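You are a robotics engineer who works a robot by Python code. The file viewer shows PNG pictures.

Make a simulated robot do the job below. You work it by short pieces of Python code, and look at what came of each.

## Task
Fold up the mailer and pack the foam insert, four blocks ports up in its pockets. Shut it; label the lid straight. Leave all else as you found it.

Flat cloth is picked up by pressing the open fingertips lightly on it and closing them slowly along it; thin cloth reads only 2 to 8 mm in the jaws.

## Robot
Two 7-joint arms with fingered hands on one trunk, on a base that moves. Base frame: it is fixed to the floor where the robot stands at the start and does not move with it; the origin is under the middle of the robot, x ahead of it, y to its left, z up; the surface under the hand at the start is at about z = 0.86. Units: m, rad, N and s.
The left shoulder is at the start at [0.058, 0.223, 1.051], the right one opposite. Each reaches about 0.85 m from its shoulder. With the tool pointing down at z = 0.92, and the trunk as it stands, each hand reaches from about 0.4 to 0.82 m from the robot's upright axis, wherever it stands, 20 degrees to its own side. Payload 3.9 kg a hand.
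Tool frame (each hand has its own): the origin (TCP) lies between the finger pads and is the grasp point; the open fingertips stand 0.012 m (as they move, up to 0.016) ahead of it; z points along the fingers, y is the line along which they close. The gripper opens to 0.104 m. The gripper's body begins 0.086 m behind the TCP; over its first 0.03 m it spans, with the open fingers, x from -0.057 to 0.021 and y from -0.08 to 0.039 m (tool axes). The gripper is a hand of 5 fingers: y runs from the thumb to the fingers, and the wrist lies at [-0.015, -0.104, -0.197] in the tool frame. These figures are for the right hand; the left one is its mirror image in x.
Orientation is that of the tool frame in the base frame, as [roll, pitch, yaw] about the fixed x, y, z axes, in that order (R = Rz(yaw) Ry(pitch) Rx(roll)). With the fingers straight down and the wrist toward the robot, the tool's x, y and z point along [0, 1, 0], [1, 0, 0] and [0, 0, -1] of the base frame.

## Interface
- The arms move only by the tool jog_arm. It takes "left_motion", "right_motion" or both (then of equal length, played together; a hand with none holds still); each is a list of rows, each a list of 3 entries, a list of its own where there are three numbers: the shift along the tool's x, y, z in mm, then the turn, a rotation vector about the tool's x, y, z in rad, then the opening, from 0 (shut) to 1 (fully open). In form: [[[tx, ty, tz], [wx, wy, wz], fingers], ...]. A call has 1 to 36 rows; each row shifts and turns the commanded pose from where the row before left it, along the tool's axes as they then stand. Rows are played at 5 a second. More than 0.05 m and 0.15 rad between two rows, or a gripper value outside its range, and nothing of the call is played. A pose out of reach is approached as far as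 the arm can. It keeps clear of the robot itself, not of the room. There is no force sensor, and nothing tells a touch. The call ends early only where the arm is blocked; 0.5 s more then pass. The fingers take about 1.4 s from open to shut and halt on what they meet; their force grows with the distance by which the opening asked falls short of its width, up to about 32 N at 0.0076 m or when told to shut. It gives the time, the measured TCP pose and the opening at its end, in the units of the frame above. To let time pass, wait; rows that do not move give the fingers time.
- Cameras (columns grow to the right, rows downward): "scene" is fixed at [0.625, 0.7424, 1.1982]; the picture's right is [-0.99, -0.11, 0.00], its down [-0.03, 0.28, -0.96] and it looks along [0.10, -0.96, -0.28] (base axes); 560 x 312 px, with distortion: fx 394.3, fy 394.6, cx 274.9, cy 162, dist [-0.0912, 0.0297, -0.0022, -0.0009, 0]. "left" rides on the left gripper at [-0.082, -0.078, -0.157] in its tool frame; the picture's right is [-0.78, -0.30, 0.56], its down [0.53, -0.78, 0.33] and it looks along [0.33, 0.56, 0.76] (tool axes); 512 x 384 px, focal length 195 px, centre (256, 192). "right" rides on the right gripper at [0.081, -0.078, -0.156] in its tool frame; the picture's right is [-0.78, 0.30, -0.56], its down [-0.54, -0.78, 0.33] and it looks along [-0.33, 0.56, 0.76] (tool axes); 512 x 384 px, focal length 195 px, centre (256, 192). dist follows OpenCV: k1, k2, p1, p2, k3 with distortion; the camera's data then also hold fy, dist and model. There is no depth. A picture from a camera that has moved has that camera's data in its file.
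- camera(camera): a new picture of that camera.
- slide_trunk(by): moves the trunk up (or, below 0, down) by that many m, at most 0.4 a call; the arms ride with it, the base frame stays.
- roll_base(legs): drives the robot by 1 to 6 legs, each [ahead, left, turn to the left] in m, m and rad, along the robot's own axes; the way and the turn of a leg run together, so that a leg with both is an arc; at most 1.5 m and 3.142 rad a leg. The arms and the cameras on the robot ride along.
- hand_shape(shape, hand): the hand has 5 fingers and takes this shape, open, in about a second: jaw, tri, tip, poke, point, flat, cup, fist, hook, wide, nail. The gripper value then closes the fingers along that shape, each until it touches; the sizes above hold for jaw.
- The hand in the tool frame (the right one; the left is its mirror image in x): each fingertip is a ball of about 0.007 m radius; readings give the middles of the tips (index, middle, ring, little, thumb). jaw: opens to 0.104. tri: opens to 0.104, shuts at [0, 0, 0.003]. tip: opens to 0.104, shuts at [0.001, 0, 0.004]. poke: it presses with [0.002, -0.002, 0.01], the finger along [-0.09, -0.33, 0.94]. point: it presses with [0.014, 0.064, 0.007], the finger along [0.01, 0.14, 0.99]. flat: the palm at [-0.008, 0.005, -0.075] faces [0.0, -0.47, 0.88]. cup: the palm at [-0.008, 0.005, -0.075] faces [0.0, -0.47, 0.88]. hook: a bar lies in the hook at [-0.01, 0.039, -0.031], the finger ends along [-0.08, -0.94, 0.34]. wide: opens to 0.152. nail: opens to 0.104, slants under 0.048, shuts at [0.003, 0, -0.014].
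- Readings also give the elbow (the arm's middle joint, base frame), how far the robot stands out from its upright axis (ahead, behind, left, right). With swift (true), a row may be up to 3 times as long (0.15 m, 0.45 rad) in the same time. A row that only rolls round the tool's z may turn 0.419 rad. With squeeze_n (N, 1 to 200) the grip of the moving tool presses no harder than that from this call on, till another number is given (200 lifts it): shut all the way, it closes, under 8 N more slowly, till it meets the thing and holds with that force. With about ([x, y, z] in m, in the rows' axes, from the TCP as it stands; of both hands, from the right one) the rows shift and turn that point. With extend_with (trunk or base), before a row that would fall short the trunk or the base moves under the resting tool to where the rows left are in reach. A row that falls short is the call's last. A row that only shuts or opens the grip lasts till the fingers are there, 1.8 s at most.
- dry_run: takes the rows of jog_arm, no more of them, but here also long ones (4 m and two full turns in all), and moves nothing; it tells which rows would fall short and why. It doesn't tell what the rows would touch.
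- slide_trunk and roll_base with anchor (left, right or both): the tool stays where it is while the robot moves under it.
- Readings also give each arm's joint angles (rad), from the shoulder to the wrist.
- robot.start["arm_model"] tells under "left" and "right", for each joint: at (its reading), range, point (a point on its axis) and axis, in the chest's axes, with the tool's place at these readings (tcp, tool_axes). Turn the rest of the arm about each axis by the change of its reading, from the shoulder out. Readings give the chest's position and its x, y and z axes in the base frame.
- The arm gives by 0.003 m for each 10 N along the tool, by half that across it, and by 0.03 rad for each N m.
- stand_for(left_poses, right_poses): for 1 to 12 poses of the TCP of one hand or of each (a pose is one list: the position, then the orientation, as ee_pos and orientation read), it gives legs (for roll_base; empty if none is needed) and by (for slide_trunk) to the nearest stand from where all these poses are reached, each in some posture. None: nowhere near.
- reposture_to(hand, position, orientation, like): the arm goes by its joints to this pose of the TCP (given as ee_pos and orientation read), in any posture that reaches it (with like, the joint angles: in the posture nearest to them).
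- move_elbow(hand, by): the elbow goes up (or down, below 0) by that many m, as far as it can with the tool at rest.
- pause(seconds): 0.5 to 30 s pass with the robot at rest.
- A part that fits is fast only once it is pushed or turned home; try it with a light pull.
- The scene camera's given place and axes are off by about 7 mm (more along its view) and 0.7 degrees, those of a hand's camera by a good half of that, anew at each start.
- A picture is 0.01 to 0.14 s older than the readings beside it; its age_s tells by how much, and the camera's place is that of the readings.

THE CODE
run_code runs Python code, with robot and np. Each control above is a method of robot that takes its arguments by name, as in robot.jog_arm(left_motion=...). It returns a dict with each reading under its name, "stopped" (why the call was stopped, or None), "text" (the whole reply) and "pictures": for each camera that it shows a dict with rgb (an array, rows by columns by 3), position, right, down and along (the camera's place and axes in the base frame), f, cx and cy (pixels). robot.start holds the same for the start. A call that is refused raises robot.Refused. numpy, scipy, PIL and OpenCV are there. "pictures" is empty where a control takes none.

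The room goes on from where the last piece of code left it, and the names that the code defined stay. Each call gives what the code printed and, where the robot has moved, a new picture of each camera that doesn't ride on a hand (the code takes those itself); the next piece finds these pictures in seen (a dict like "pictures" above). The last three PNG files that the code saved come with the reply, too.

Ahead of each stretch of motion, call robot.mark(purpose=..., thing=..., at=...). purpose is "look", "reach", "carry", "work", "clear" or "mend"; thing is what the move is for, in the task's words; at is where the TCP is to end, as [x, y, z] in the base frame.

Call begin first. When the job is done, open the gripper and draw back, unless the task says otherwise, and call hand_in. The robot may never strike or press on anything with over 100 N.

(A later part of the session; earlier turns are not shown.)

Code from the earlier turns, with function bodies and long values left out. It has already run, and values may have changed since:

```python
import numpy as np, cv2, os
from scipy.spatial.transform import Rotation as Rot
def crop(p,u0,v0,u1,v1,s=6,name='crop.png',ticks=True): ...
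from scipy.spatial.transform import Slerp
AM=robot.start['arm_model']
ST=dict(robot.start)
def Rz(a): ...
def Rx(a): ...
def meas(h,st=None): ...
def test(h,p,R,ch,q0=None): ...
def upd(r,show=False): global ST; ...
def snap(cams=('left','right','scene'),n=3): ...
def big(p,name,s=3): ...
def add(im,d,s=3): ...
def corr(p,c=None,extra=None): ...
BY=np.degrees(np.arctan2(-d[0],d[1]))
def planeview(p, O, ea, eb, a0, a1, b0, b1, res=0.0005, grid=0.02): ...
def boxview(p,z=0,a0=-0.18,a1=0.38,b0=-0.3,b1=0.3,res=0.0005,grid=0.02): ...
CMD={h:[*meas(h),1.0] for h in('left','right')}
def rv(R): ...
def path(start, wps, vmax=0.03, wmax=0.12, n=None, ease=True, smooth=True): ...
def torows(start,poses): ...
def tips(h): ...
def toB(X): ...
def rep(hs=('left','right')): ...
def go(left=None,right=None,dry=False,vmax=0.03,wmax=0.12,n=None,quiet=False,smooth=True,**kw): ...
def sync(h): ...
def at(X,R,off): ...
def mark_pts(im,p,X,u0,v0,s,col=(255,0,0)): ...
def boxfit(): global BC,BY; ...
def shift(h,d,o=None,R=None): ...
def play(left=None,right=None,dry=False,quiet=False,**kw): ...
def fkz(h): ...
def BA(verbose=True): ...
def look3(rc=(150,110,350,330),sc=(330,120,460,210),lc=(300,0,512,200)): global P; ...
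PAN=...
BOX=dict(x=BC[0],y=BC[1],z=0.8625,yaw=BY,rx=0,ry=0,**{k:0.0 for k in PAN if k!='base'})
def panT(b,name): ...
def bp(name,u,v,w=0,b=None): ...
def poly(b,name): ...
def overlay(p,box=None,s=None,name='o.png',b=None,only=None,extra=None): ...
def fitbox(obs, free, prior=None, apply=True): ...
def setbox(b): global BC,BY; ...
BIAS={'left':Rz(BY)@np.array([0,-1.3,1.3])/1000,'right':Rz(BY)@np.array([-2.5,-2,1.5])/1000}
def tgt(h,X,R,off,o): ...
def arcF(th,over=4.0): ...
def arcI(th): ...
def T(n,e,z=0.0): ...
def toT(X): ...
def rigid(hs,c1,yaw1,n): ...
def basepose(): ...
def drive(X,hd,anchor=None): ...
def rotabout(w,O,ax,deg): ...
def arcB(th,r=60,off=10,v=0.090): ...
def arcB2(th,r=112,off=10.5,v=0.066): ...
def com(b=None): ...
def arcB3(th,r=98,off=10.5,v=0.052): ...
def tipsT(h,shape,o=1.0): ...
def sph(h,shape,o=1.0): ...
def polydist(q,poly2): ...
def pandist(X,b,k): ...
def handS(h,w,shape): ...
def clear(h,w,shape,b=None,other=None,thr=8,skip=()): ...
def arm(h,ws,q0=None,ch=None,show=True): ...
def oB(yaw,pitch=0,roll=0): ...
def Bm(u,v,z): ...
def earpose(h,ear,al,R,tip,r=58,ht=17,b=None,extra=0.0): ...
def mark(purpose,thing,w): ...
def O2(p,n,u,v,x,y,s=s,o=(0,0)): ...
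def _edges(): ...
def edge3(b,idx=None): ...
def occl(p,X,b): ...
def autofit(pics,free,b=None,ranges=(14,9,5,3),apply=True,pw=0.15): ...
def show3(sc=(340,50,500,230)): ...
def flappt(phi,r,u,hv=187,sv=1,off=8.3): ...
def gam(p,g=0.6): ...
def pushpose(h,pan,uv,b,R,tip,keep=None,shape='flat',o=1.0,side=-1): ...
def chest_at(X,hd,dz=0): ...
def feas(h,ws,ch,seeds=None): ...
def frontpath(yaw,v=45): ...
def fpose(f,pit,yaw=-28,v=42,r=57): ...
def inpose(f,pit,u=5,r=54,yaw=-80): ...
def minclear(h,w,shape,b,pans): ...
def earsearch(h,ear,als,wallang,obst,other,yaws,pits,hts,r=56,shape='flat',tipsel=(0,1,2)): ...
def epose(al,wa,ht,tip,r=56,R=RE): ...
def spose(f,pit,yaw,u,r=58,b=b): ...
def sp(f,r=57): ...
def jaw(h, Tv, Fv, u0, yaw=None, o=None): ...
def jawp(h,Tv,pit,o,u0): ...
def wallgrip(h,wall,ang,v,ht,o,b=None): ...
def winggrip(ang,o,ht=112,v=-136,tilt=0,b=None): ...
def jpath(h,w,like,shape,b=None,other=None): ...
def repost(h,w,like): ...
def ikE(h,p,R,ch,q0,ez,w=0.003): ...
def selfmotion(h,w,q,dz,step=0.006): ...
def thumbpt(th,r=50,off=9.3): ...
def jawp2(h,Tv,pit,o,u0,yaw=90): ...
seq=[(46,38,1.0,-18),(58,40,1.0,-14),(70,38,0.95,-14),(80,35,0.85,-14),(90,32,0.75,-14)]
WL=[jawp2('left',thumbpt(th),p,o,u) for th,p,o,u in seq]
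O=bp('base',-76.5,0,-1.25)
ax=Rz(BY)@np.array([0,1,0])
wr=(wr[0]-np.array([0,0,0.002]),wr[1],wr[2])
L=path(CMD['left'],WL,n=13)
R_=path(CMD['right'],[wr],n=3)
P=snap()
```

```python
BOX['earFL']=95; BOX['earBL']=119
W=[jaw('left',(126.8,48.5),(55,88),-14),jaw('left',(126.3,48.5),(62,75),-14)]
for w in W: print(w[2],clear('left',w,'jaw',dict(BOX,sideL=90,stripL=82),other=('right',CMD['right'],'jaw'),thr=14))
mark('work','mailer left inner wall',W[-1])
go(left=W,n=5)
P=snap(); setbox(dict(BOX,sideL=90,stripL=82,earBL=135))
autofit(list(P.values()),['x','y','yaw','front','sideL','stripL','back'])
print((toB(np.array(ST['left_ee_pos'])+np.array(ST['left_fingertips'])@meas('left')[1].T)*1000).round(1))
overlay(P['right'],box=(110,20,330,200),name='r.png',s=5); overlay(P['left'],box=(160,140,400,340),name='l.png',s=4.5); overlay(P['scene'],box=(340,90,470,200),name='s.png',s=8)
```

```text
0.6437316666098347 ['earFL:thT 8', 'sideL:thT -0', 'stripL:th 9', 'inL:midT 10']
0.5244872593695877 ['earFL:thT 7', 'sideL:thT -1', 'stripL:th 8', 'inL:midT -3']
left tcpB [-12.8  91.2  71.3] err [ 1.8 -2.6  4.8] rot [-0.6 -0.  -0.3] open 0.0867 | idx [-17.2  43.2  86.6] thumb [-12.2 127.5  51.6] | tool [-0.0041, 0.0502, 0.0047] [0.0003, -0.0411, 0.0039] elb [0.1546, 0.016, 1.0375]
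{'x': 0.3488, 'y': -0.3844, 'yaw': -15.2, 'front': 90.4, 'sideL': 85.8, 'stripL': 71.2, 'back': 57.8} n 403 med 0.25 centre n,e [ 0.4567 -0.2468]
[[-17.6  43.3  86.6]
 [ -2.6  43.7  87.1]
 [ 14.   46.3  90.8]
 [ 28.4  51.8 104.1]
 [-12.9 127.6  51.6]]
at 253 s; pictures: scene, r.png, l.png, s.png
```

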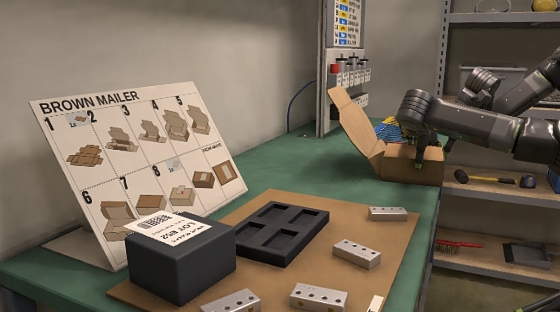

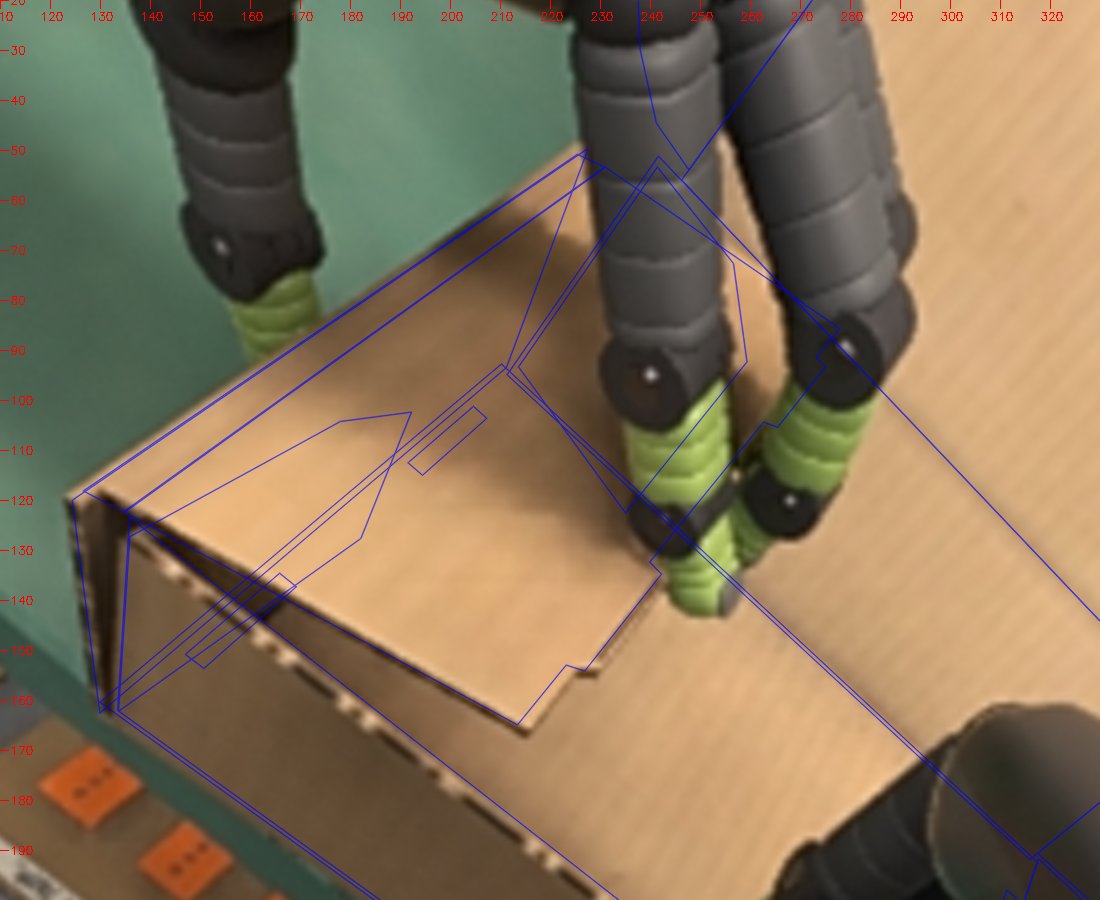

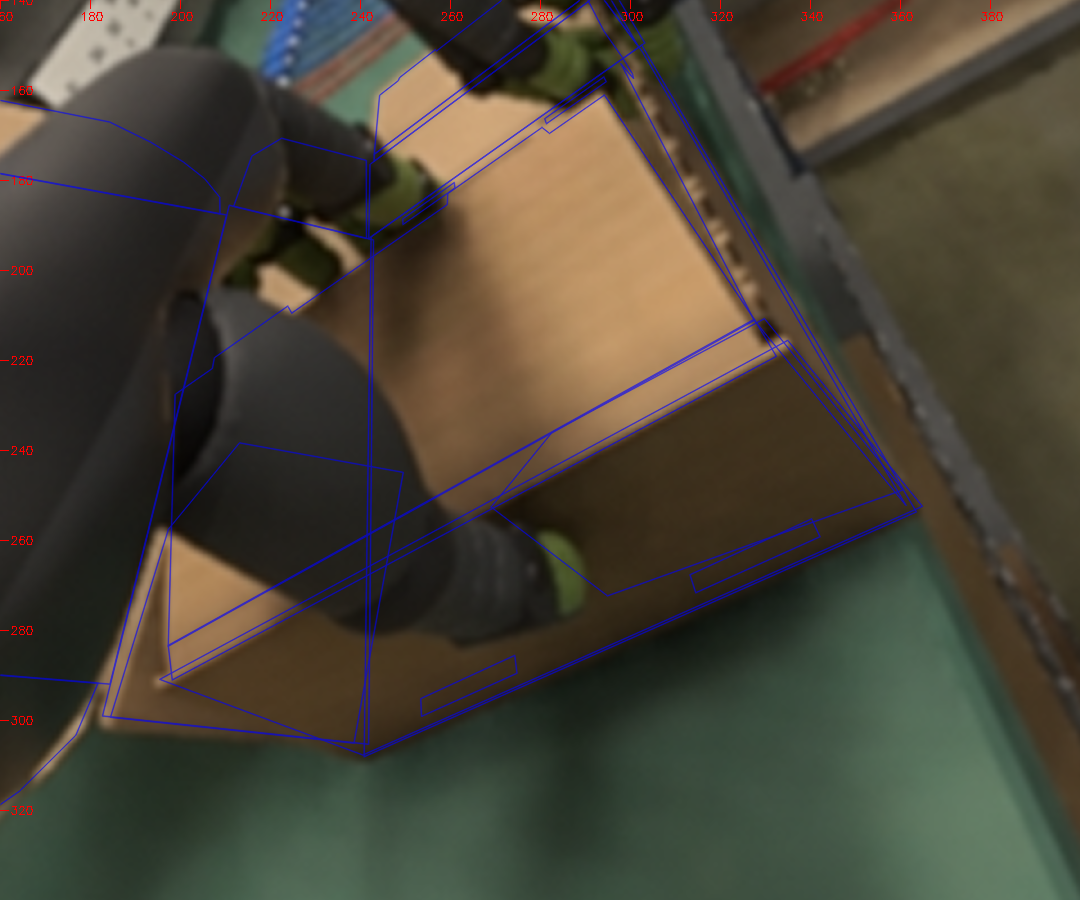

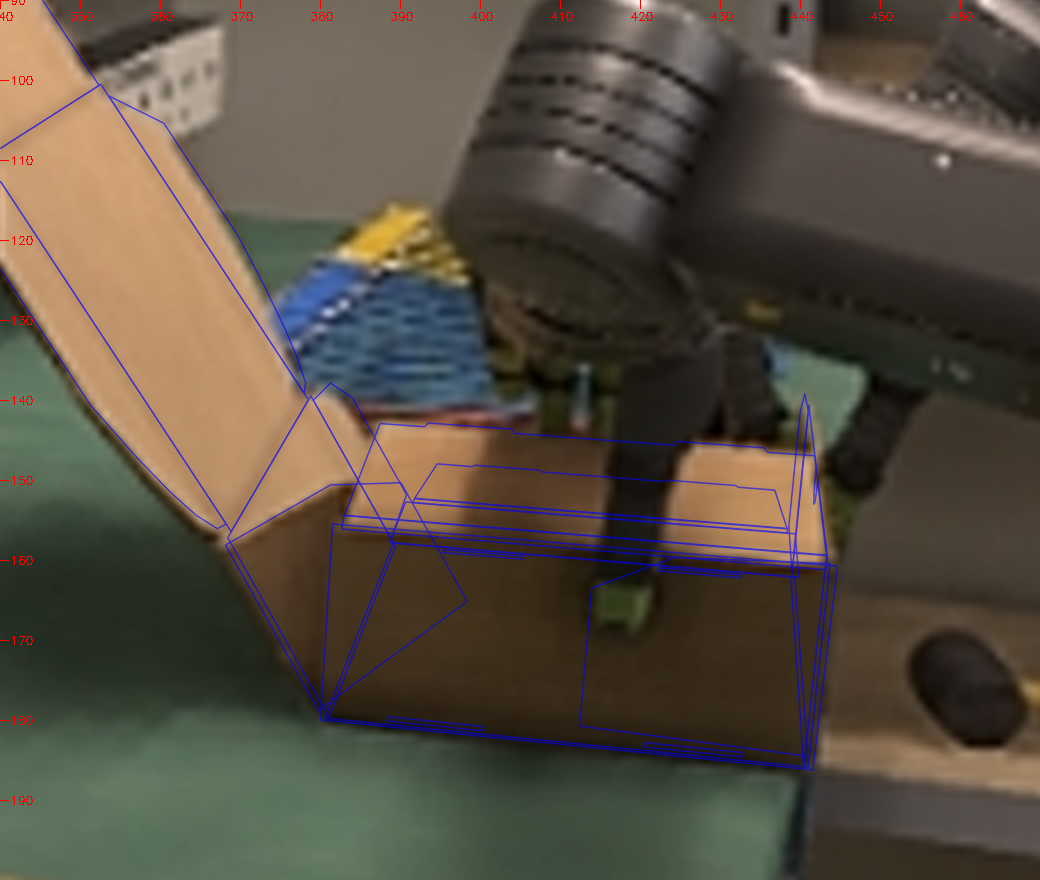

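```python
b=autofit(list(P.values()),['back','lid','wingR'],apply=True)
BOX['wingR']=0
def winggrip2(ang,o,ht=112,v=-136,off=6.5,lid=None):
    b=dict(BOX,back=ang,lid=BOX['lid'] if lid is None else lid); Rp,t=panT(b,'lid'); y=-Rp[:,2]; z=Rp[:,1]
    R=np.stack([np.cross(y,z),y,z],1)@Rz(-off); return tgt('right',bp('wingR',76.5+ht,v,-1.25,b),R,[0,0,0.003],o)
a0=BOX['back']
wg=winggrip2(a0,0.45); wpre=winggrip2(a0,0.5,v=-190)
c=CMD['right']
sl=Slerp([0,1],Rot.from_matrix([c[1],wg[1]]))
W1=(c[0]+np.array([0,0,0.004]),c[1],0.4)
W2=(Bm(-74,-30,105),sl(0.05).as_matrix(),0.45)
W3=(Bm(10,-150,140),sl(0.55).as_matrix(),0.5)
W4=(Bm(105,-205,110),sl(0.95).as_matrix(),0.5)
WS=[W2,W3,W4,wpre,wg]
pp=path(W1,WS,vmax=0.035,wmax=0.13)
bb=dict(BOX,front=83)
for i,w in enumerate(pp): print(i,(toB(w[0])*1000).round(),clear('right',w,'jaw',bb,other=('left',CMD['left'],'jaw'),thr=12))
arm('right',pp)
play(right=[W1]+pp+[winggrip2(a,0.45) for a in (65,73,81,90)],dry=True)
```

```text
{'back': 57.8, 'lid': -3.9, 'wingR': 0.2} n 398 med 0.26 centre n,e [ 0.4567 -0.2468]
0 [-74. -22.  54.] ['front:thT 11']
1 [-75. -24.  72.] ['front:thT 12']
2 [-75. -28.  98.] []
3 [-72. -35. 111.] []
4 [-65. -49. 120.] []
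5 [-53. -68. 127.] []
6 [-39. -89. 133.] []
7 [ -23. -111.  137.] []
8 [  -7. -132.  139.] []
9 [   9. -149.  140.] []
10 [  23. -163.  139.] []
11 [  40. -179.  135.] []
12 [  57. -193.  130.] []
13 [  76. -203.  122.] []
14 [  96. -206.  114.] []
15 [ 121. -200.  101.] []
16 [ 143. -189.   92.] []
17 [ 144. -166.   92.] []
18 [ 141. -146.   92.] []
19 [ 140. -140.   92.] []
right [ 0.82  0.17 -0.92  1.97  0.28 -1.96  1.05] err 0.0 0.0 elbB [-205. -301.   95.] wrB [-162.  -50.  258.]
right [ 0.95  0.26 -0.87  2.05  0.54 -1.97  1.22] err 0.0 0.0 elbB [-177. -327.  132.] wrB [-154.  -86.  313.]
right [ 0.78  0.42 -0.51  2.09  0.74 -1.78  1.23] err 0.0 0.0 elbB [-212. -389.  106.] wrB [-111. -195.  316.]
right [ 0.61  0.49 -0.18  1.96  0.96 -1.56  1.15] err 0.0 0.0 elbB [-252. -422.   82.] wrB [ -63. -302.  286.]
right [ 0.51  0.45  0.04  1.73  1.15 -1.39  1.06] err 0.0 0.0 elbB [-275. -416.   62.] wrB [ -23. -378.  226.]
right [ 0.55  0.32  0.14  1.38  1.27 -1.24  0.94] err 0.0 0.0 elbB [-263. -378.   56.] wrB [  26. -397.  146.]
right [ 0.6   0.22  0.08  1.3   1.21 -1.14  0.94] err 0.0 0.0 elbB [-251. -343.   57.] wrB [  43. -344.  130.]
right [ 0.59  0.21  0.07  1.31  1.2  -1.14  0.95] err 0.0 0.0 elbB [-252. -340.   55.] wrB [  41. -337.  130.]
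25 rows: ['every row is in reach']
at 253 s; pictures: scene
```

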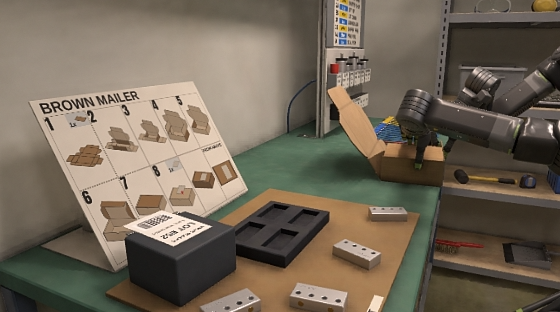

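```python
mark('reach','mailer lid wing',wg)
play(right=[(c[0]+np.array([0,0,0.002]),c[1],0.0),(c[0]+np.array([0,0,0.002]),c[1],0.4)]+pp[:5])
P=snap()
autofit(list(P.values()),['x','y','yaw','front','sideL','stripL','back','lid'])
rep(['left'])
show3()
```

```text
right tcpB [-64.  -50.5 120.7] err [ 0.5 -1.6  1. ] rot [-0.   0.   0.2] open 0.0477 | idx [-33.9 -42.  114.5] thumb [-96.4 -51.5 121.6] | tool [0.0061, 0.031, 0.0041] [-0.0002, -0.0323, 0.0032] elb [0.0901, -0.7019, 1.02]
{'x': 0.3395, 'y': -0.4035, 'yaw': -17.1, 'front': 78.1, 'sideL': 63.3, 'stripL': 83.9, 'back': 58.6, 'lid': -10.5} n 500 med 0.4 centre n,e [ 0.4543 -0.2678]
left tcpB [-13.4 113.7  65.7] err [ 1.6 -0.6 -0.8] rot [-0.2 -0.1  0. ] open 0.0616 | idx [-17.9  75.2  77.3] thumb [-15.  148.3  47.3] | tool [-0.0059, 0.0398, 0.004] [-0.0004, -0.039, 0.0037] elb [0.157, 0.0173, 1.036]
at 256 s; pictures: scene, r.png, l.png, s.png
```

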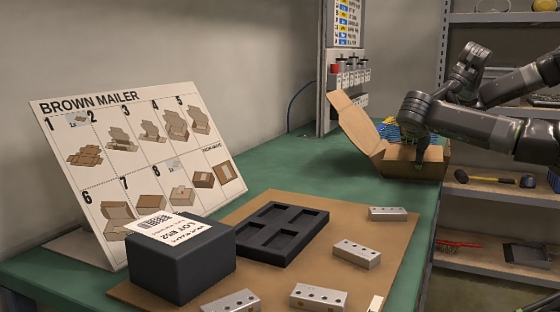

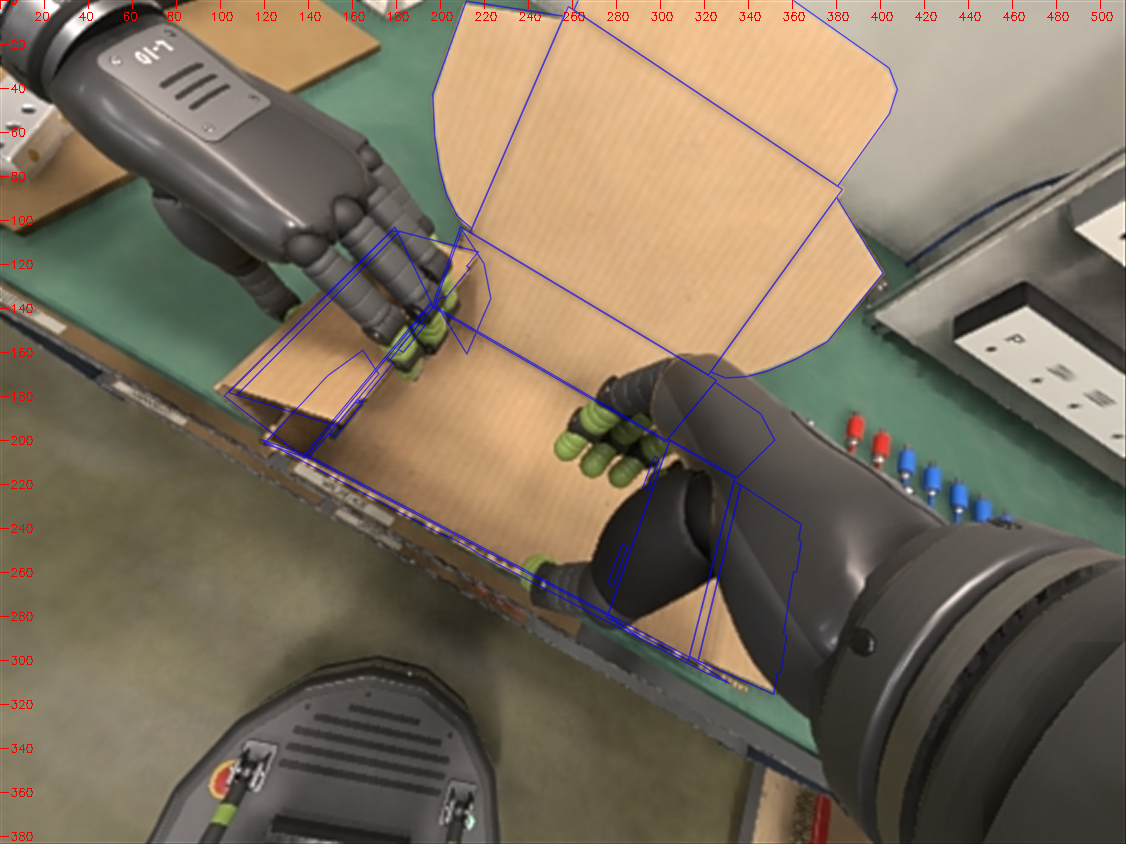

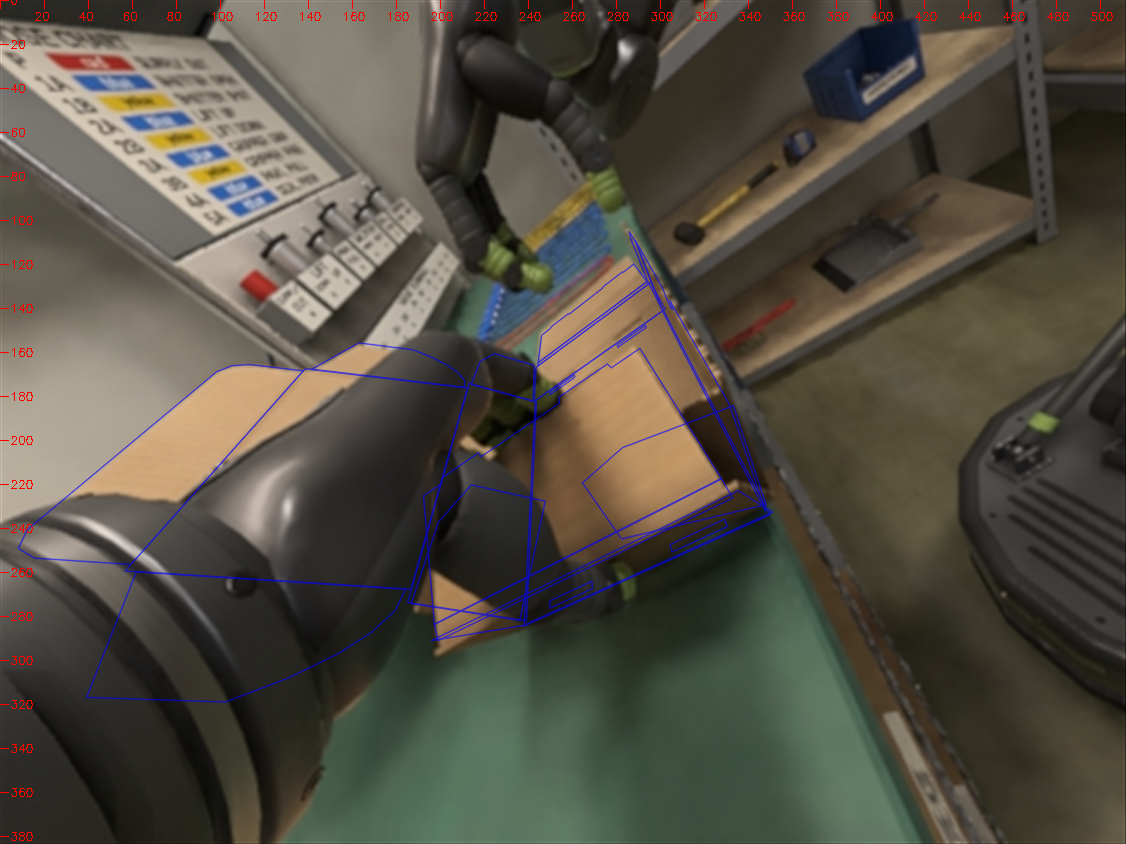

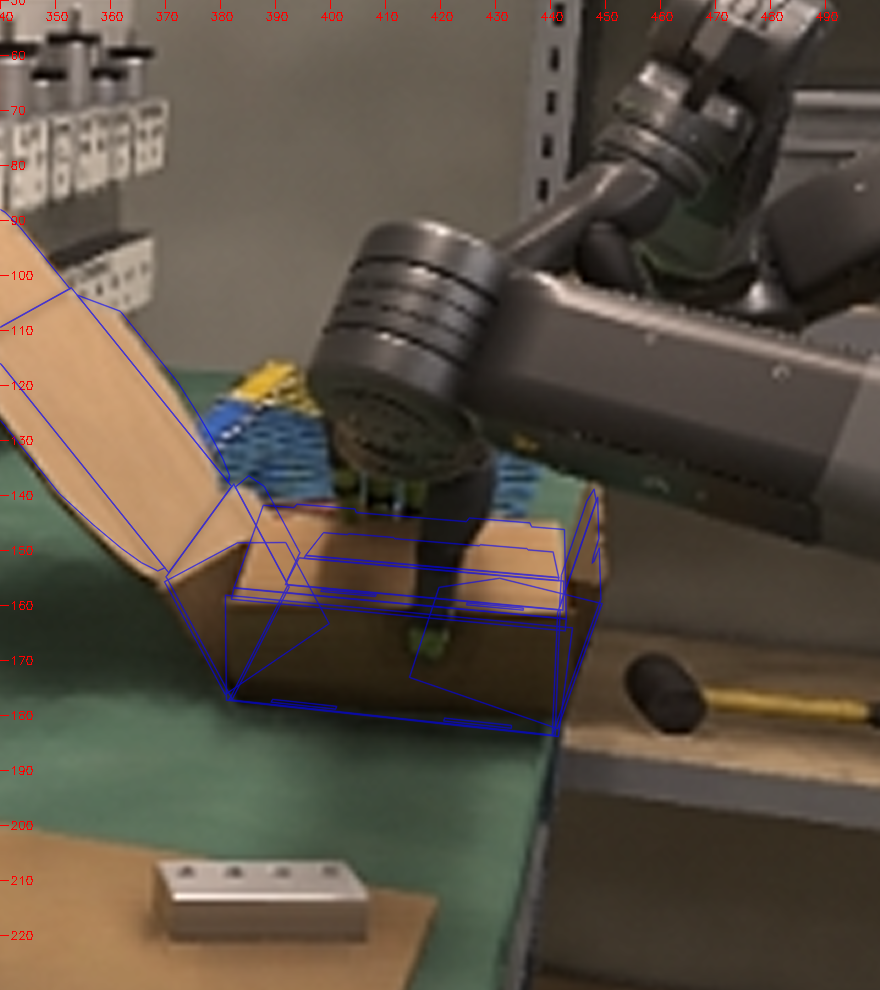

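```python
BOX['lid']=-4
b=autofit(list(P.values()),['x','y','z','rx','ry','yaw','front','sideL','stripL','back','lid','earFL'],apply=False)
b2=dict(b); setbox(b2); b=autofit(list(P.values()),['x','y','z','rx','ry','yaw','front','sideL','stripL','back','lid','earFL','earBL'],apply=True)
overlay(P['right'],box=(80,60,260,240),name='r.png',s=6); crop(P['right'],80,60,260,240,s=6,name='r2.png'); overlay(P['left'],box=(160,90,400,320),name='l.png',s=4.5)
```

```text
{'x': 0.3358, 'y': -0.406, 'z': 0.8679, 'rx': -0.3, 'ry': 3.8, 'yaw': -16.4, 'front': 76.3, 'sideL': 59.0, 'stripL': 92.3, 'back': 58.7, 'lid': -6.0, 'earFL': 94.0} n 507 med 0.28 centre n,e [ 0.4516 -0.2715]
{'x': 0.3356, 'y': -0.4065, 'z': 0.8682, 'rx': -0.3, 'ry': 3.8, 'yaw': -16.3, 'front': 76.3, 'sideL': 58.4, 'stripL': 92.8, 'back': 58.1, 'lid': -5.2, 'earFL': 89.7, 'earBL': 114.6} n 502 med 0.26 centre n,e [ 0.4516 -0.2719]
at 256 s; pictures: r.png, r2.png, l.png
```

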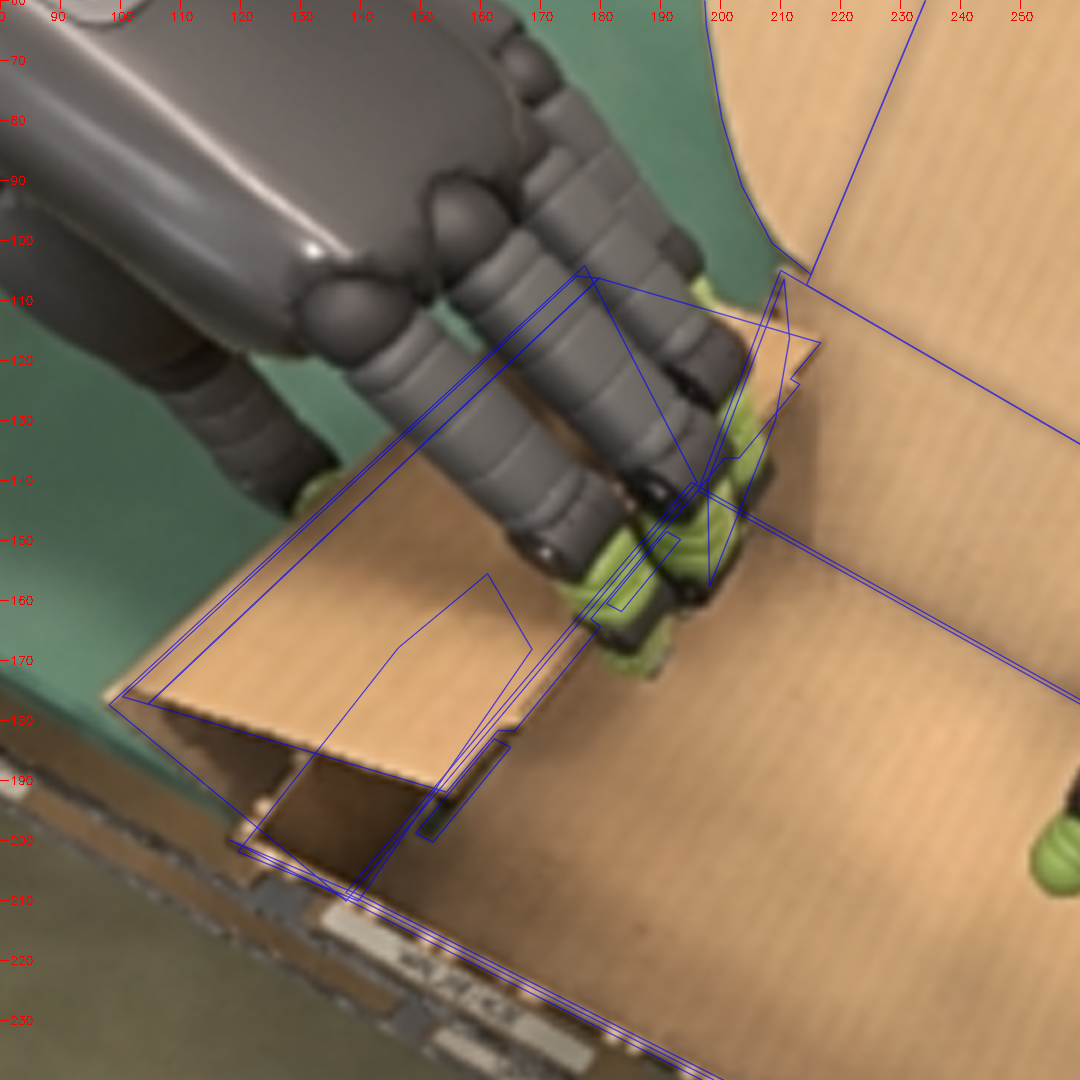

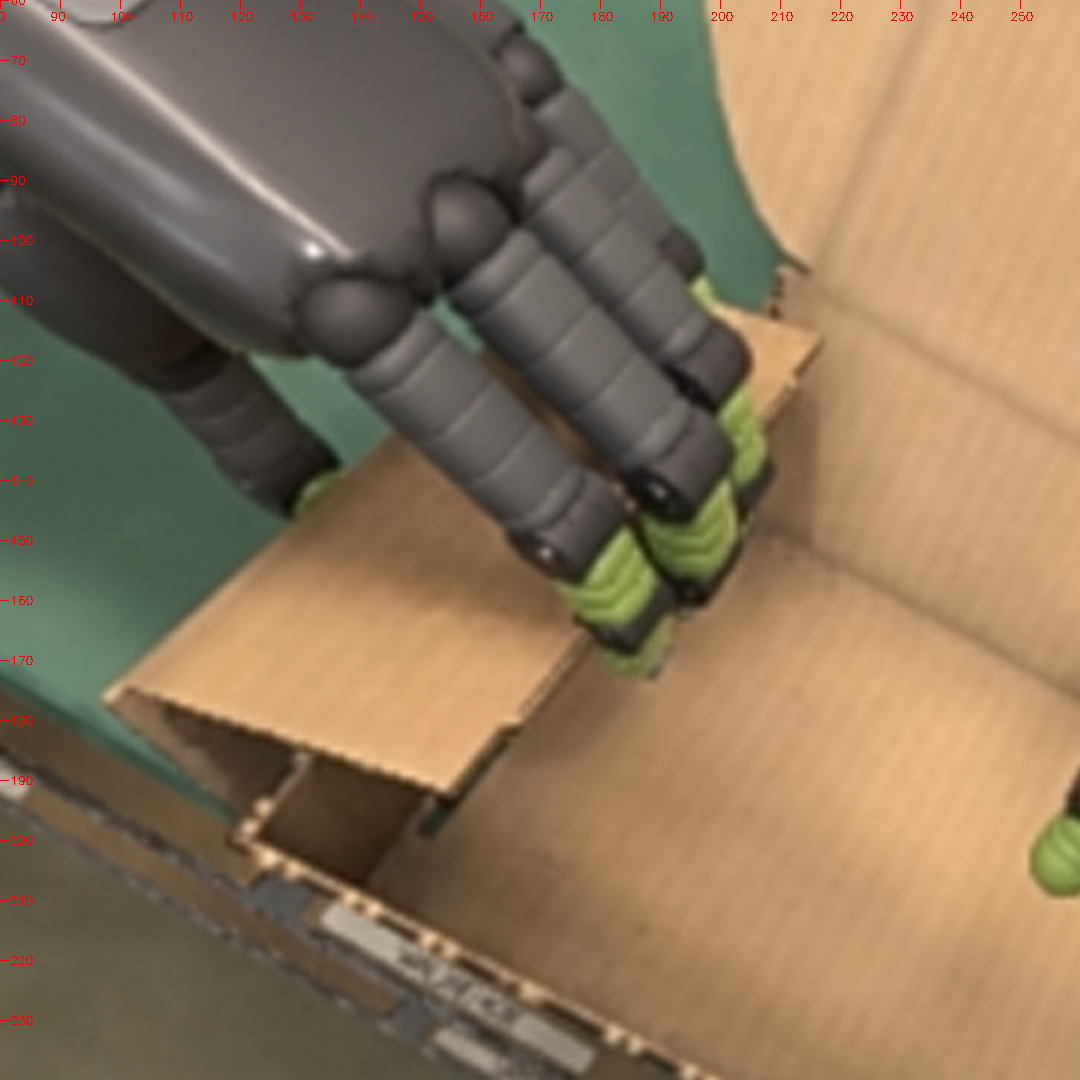

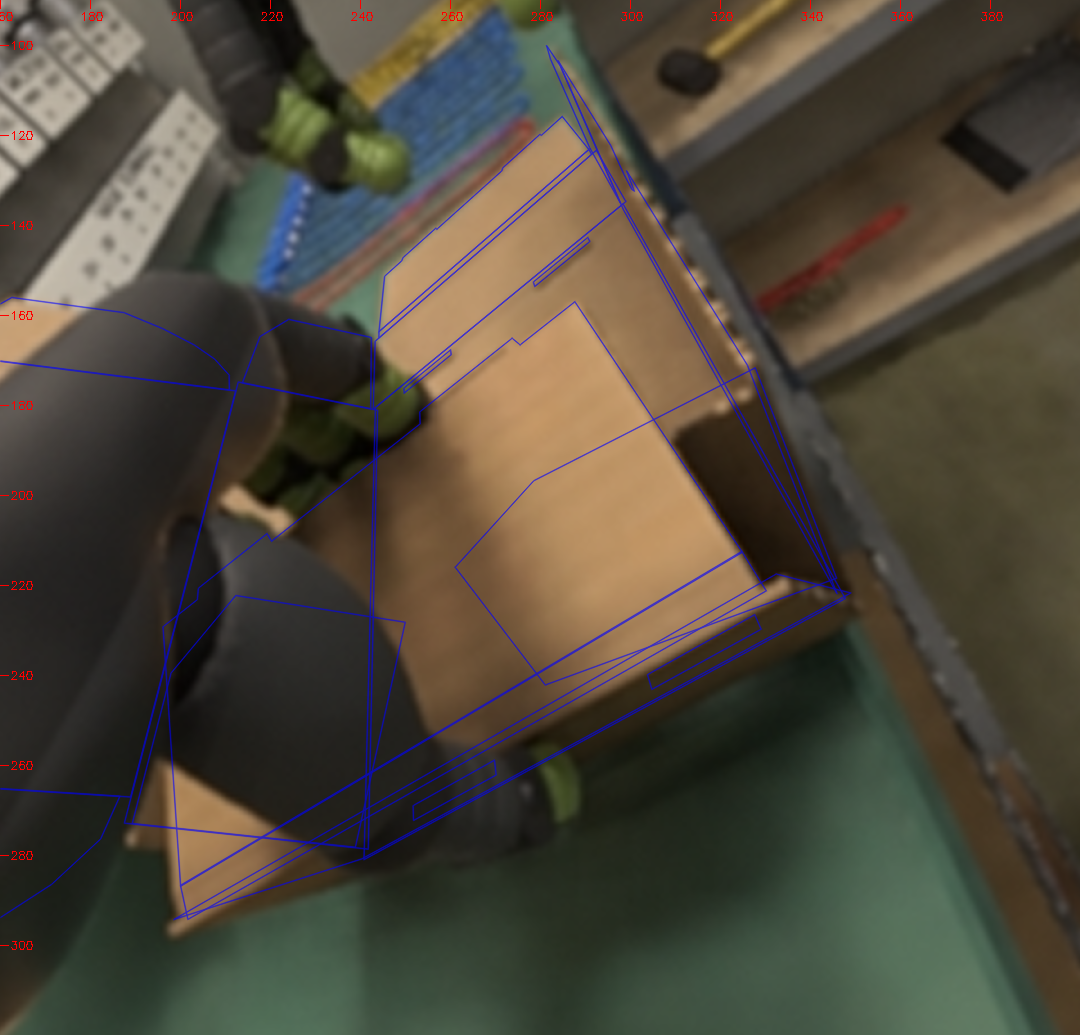

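```python
def inB(X): 
    R,t=panT(BOX,'base'); return ((np.asarray(X)-t)@R*1000)
for k in ['earFL','earBL']:
    X=np.array([bp(k,pt[0],pt[1],-1.25) for pt in PAN[k][3]])
    R,t=panT(BOX,'inL'); print(k,inB(X).round(1).tolist(),'height in inner frame',((X-t)@R*1000).round(1).tolist())
p,R=meas('left'); print(inB(p+np.array(ST['left_fingertips'])@R.T).round(1))
print(inB(bp('inL',0,261,-1.25)),inB(bp('sideL',0,187,-1.25)))
print([ (toT(bp('base',u,v,-2.5))).round(4) for u in(-76.5,76.5) for v in (-118,118)], toT(bp('inR',0,-264,-2.5)))
print(BOX)
```

```text
earFL [[-77.3, 115.0, 2.1], [-92.5, 115.0, 64.3], [-46.2, 115.2, 72.6], [-18.8, 115.3, 65.9], [-7.6, 115.3, 20.2]] height in inner frame [[-77.3, 204.0, 65.5], [-92.5, 226.1, 7.3], [-46.2, 228.8, -0.5], [-18.8, 226.3, 5.7], [-7.6, 210.1, 48.4]]
earBL [[78.3, 115.0, 1.7], [112.1, 115.0, 56.1], [74.3, 95.4, 76.1], [48.1, 85.1, 77.1], [23.3, 85.1, 37.1]] height in inner frame [[78.3, 203.9, 65.8], [112.1, 223.1, 15.0], [74.3, 248.5, 3.2], [48.1, 258.6, 6.0], [23.3, 244.4, 43.3]]
[[-18.7  79.   70.9]
 [ -1.6  82.2  71. ]
 [ 13.9  79.1  78.1]
 [ 27.8  87.9  90.2]
 [-12.9 152.2  41.7]]
[-6.75648902e-14  8.53667756e+01  8.47049464e+01] [8.72184004e-15 1.54128133e+02 5.75356958e+01]
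[array([ 0.3816, -0.3939,  0.0089]), array([ 0.3688, -0.1582,  0.0077]), array([ 0.534 , -0.3857, -0.0014]), array([ 0.5212, -0.15  , -0.0025])] [ 0.46572732 -0.5355547   0.0044538 ]
{'x': np.float64(0.3356051803752837), 'y': np.float64(-0.40647941460616605), 'z': np.float64(0.8681505718924086), 'yaw': np.float64(-16.308010518214726), 'rx': np.float64(-0.28224872932472955), 'ry': np.float64(3.8390373343627555), 'front': np.float64(76.25088610831543), 'back': np.float64(58.134862091042635), 'lid': np.float64(-5.19270061813726), 'tuck': 0, 'earFL': np.float64(89.73956206457751), 'earBL': np.float64(114.58050366580375), 'wingL': 0, 'sideL': np.float64(58.42621694973205), 'stripL': np.float64(92.82254920129793), 'inL': 8, 'earFR': 0, 'earBR': 0.0, 'wingR': 0, 'sideR': 0.0, 'stripR': 0.0, 'inR': 0.0}
at 256 s; pictures: none, as the robot has not moved
```

```python
def wallgrip2(b,v,ht,o,off=6.5,pit=3,h='right',wall='front'):
    Rp,t=panT(b,wall); y=Rp[:,2]; z=Rp[:,0]
    R=np.stack([np.cross(y,z),y,z],1)@Rz(-off)@Rx(pit); return tgt(h,bp(wall,-(76.5+ht),v,-1.25,b),R,[0,0,0.003],o)
B0=dict(BOX)
for pit in (3,-3):
    w=wallgrip2(dict(BOX,rx=0,ry=0,z=0.8625,front=90),-18,46,0,pit=pit); print(pit,(Rz(BY).T@w[1]).round(3).tolist())
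print((Rz(BY).T@c[1]).round(3).tolist())
g1=wallgrip2(B0,-18,46,0.4,pit=0)
B1=dict(B0,rx=0,ry=0,z=0.8625,front=91)
T1=T(0.458,-0.245,0); B2=dict(B1,x=T1[0],y=T1[1],yaw=-15.5)
print(T1,toB(g1[0])*1000)
for w in path(CMD['right'],[(g1[0]-g1[1][:,2]*0.04,g1[1],0.4),g1]): print((toB(w[0])*1000).round(),clear('right',w,'jaw',B0,other=('left',CMD['left'],'jaw'),thr=10))
print(AM['left']['range'])
```

```text
3 [[-0.113, 0.992, -0.052], [0.994, 0.113, -0.006], [-0.0, -0.052, -0.999]]
-3 [[-0.113, 0.992, 0.052], [0.994, 0.113, 0.006], [-0.0, 0.052, -0.999]]
[[-0.134, 0.989, -0.07], [0.991, 0.134, -0.003], [0.006, -0.069, -0.998]]
[ 0.3506165  -0.38321935  0.8625    ] [-83.77725586 -18.25770367  57.79584884]
[-64. -24. 119.] []
[-76. -22. 117.] []
[-85. -20. 112.] []
[-90. -18. 104.] []
[-91. -18.  94.] []
[-87. -18.  70.] []
[-84. -18.  58.] []
[[-1.15192, 2.96706], [-0.40143, 2.56563], [-2.56563, 2.56563], [0.03491, 2.51327], [-2.86234, 2.86234], [-2.00713, 2.00713], [-3.00197, 3.00197]]
at 256 s; pictures: none, as the robot has not moved
```

```python
mark('mend','mailer front wall',g1)
pp=path(CMD['right'],[(g1[0]-g1[1][:,2]*0.04,g1[1],0.4),g1])
play(right=pp+[(g1[0],g1[1],0.0)])
P=snap()
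autofit(list(P.values()),['x','y','z','rx','ry','yaw','front','sideL','stripL','back','lid'])
rep(['left'])
B0=dict(BOX)
def withbox(b,fn):
    old=dict(BOX); setbox(b)
    try: return fn()
    finally: setbox(old)
def lerpb(a,b,s): return {k:a[k]+(b[k]-a[k])*s for k in a}
B1=dict(B0,rx=0,ry=0,z=0.8625,front=91,stripL=72)
B2=dict(B1,x=T1[0],y=T1[1],yaw=-15.5,sideL=90,stripL=66)
seq=[(0,59,34,0.85),(0.3,67,42,0.85),(0.6,77,47,0.72),(0.85,85,49,0.56),(1,90,48,0.46)]
WL=[];WR=[]
for s,th,pit,o in seq:
    b=dict(lerpb(B1,B2,s),sideL=th)
    w=withbox(b,lambda:jawp2('left',thumbpt(th,r=48),pit,o,-14)); WL.append(w)
    wr=wallgrip2(b,-18,44,0,pit=2); WR.append(wr)
    X=handS('left',w,'jaw')[0]
    print(th,withbox(b,lambda:(toB(X[0])*1000).round()),clear('left',w,'jaw',b,other=('right',wr,'jaw'),thr=12))
arm('left',WL); arm('right',WR)
show3()
```

```text
right tcpB [-83.7 -16.5  56.7] err [ 0.   1.8 -1.1] rot [0.1 0.3 0.4] open 0.0 | idx [-79.8 -10.9  53.6] thumb [-92.1 -17.   53.2] | tool [0.0052, 0.004, 0.0037] [0.0006, -0.0088, 0.0021] elb [0.1192, -0.6911, 1.0747]
{'x': 0.3297, 'y': -0.4059, 'z': 0.8685, 'rx': -0.1, 'ry': 5.2, 'yaw': -18.8, 'front': 78.9, 'sideL': 57.8, 'stripL': 92.3, 'back': 59.3, 'lid': -5.9} n 476 med 0.25 centre n,e [ 0.4458 -0.2734]
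left tcpB [ -8.9 120.4  65.7] err [ 0.9  1.1 -0.8] rot [-0.  -0.2 -0.1] open 0.0595 | idx [-12.3  81.7  77.1] thumb [-10.8 153.1  48.5] | tool [-0.0059, 0.0398, 0.004] [0.0001, -0.0369, 0.0034] elb [0.1542, 0.0186, 1.0358]
59 [-20.  64.  92.] ['sideL:th -0', 'stripL:th 0', 'inL:th 7']
67 [-20.  68. 108.] ['sideL:thT 0', 'stripL:th 6', 'inL:idx 7']
77 [-20.  76. 108.] ['sideL:thT 0', 'stripL:th 11', 'inL:midT 2']
85 [-20.  83. 100.] ['earFL:thT 7', 'sideL:thT 0', 'inL:midT 7']
90 [-20.  85.  93.] ['earFL:thT 3', 'sideL:thT 0', 'inL:midT 5']
left [ 0.97  0.51 -0.78  1.12  2.11 -1.48 -1.42] err 0.0 0.0 elbB [-301.  331.  153.] wrB [  0. 305. 174.]
left [ 0.94  0.49 -0.72  1.05  2.21 -1.51 -1.48] err 0.0 0.0 elbB [-304.  327.  145.] wrB [ -1. 325. 155.]
left [ 0.92  0.48 -0.68  0.99  2.26 -1.55 -1.53] err 0.0 0.0 elbB [-306.  324.  140.] wrB [ -3. 340. 139.]
left [ 0.91  0.48 -0.66  0.95  2.28 -1.56 -1.56] err 0.0 0.0 elbB [-307.  323.  138.] wrB [ -5. 349. 128.]
left [ 0.91  0.48 -0.67  0.95  2.27 -1.56 -1.56] err 0.0 0.0 elbB [-307.  325.  139.] wrB [ -6. 351. 129.]
left [ 0.91  0.48 -0.67  0.95  2.27 -1.56 -1.56] err 0.0 0.0 elbB [-307.  325.  139.] wrB [ -6. 351. 129.]
right [ 1.23  0.38 -1.41  2.04  0.66 -1.79  1.6 ] err 0.0 0.0 elbB [-109. -339.  204.] wrB [-166.  -44.  248.]
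right [ 1.24  0.36 -1.41  2.02  0.66 -1.77  1.57] err 0.0 0.0 elbB [-108. -334.  205.] wrB [-162.  -39.  248.]
right [ 1.24  0.35 -1.42  1.99  0.66 -1.75  1.55] err 0.0 0.0 elbB [-107. -329.  206.] wrB [-157.  -33.  248.]
right [ 1.25  0.34 -1.42  1.97  0.67 -1.73  1.53] err 0.0 0.0 elbB [-106. -325.  207.] wrB [-153.  -28.  248.]
right [ 1.25  0.33 -1.42  1.95  0.67 -1.72  1.52] err 0.0 0.0 elbB [-106. -323.  208.] wrB [-151.  -26.  248.]
right [ 1.25  0.33 -1.42  1.95  0.67 -1.72  1.52] err 0.0 0.0 elbB [-106. -323.  208.] wrB [-151.  -26.  248.]
at 261 s; pictures: scene, r.png, l.png, s.png
```

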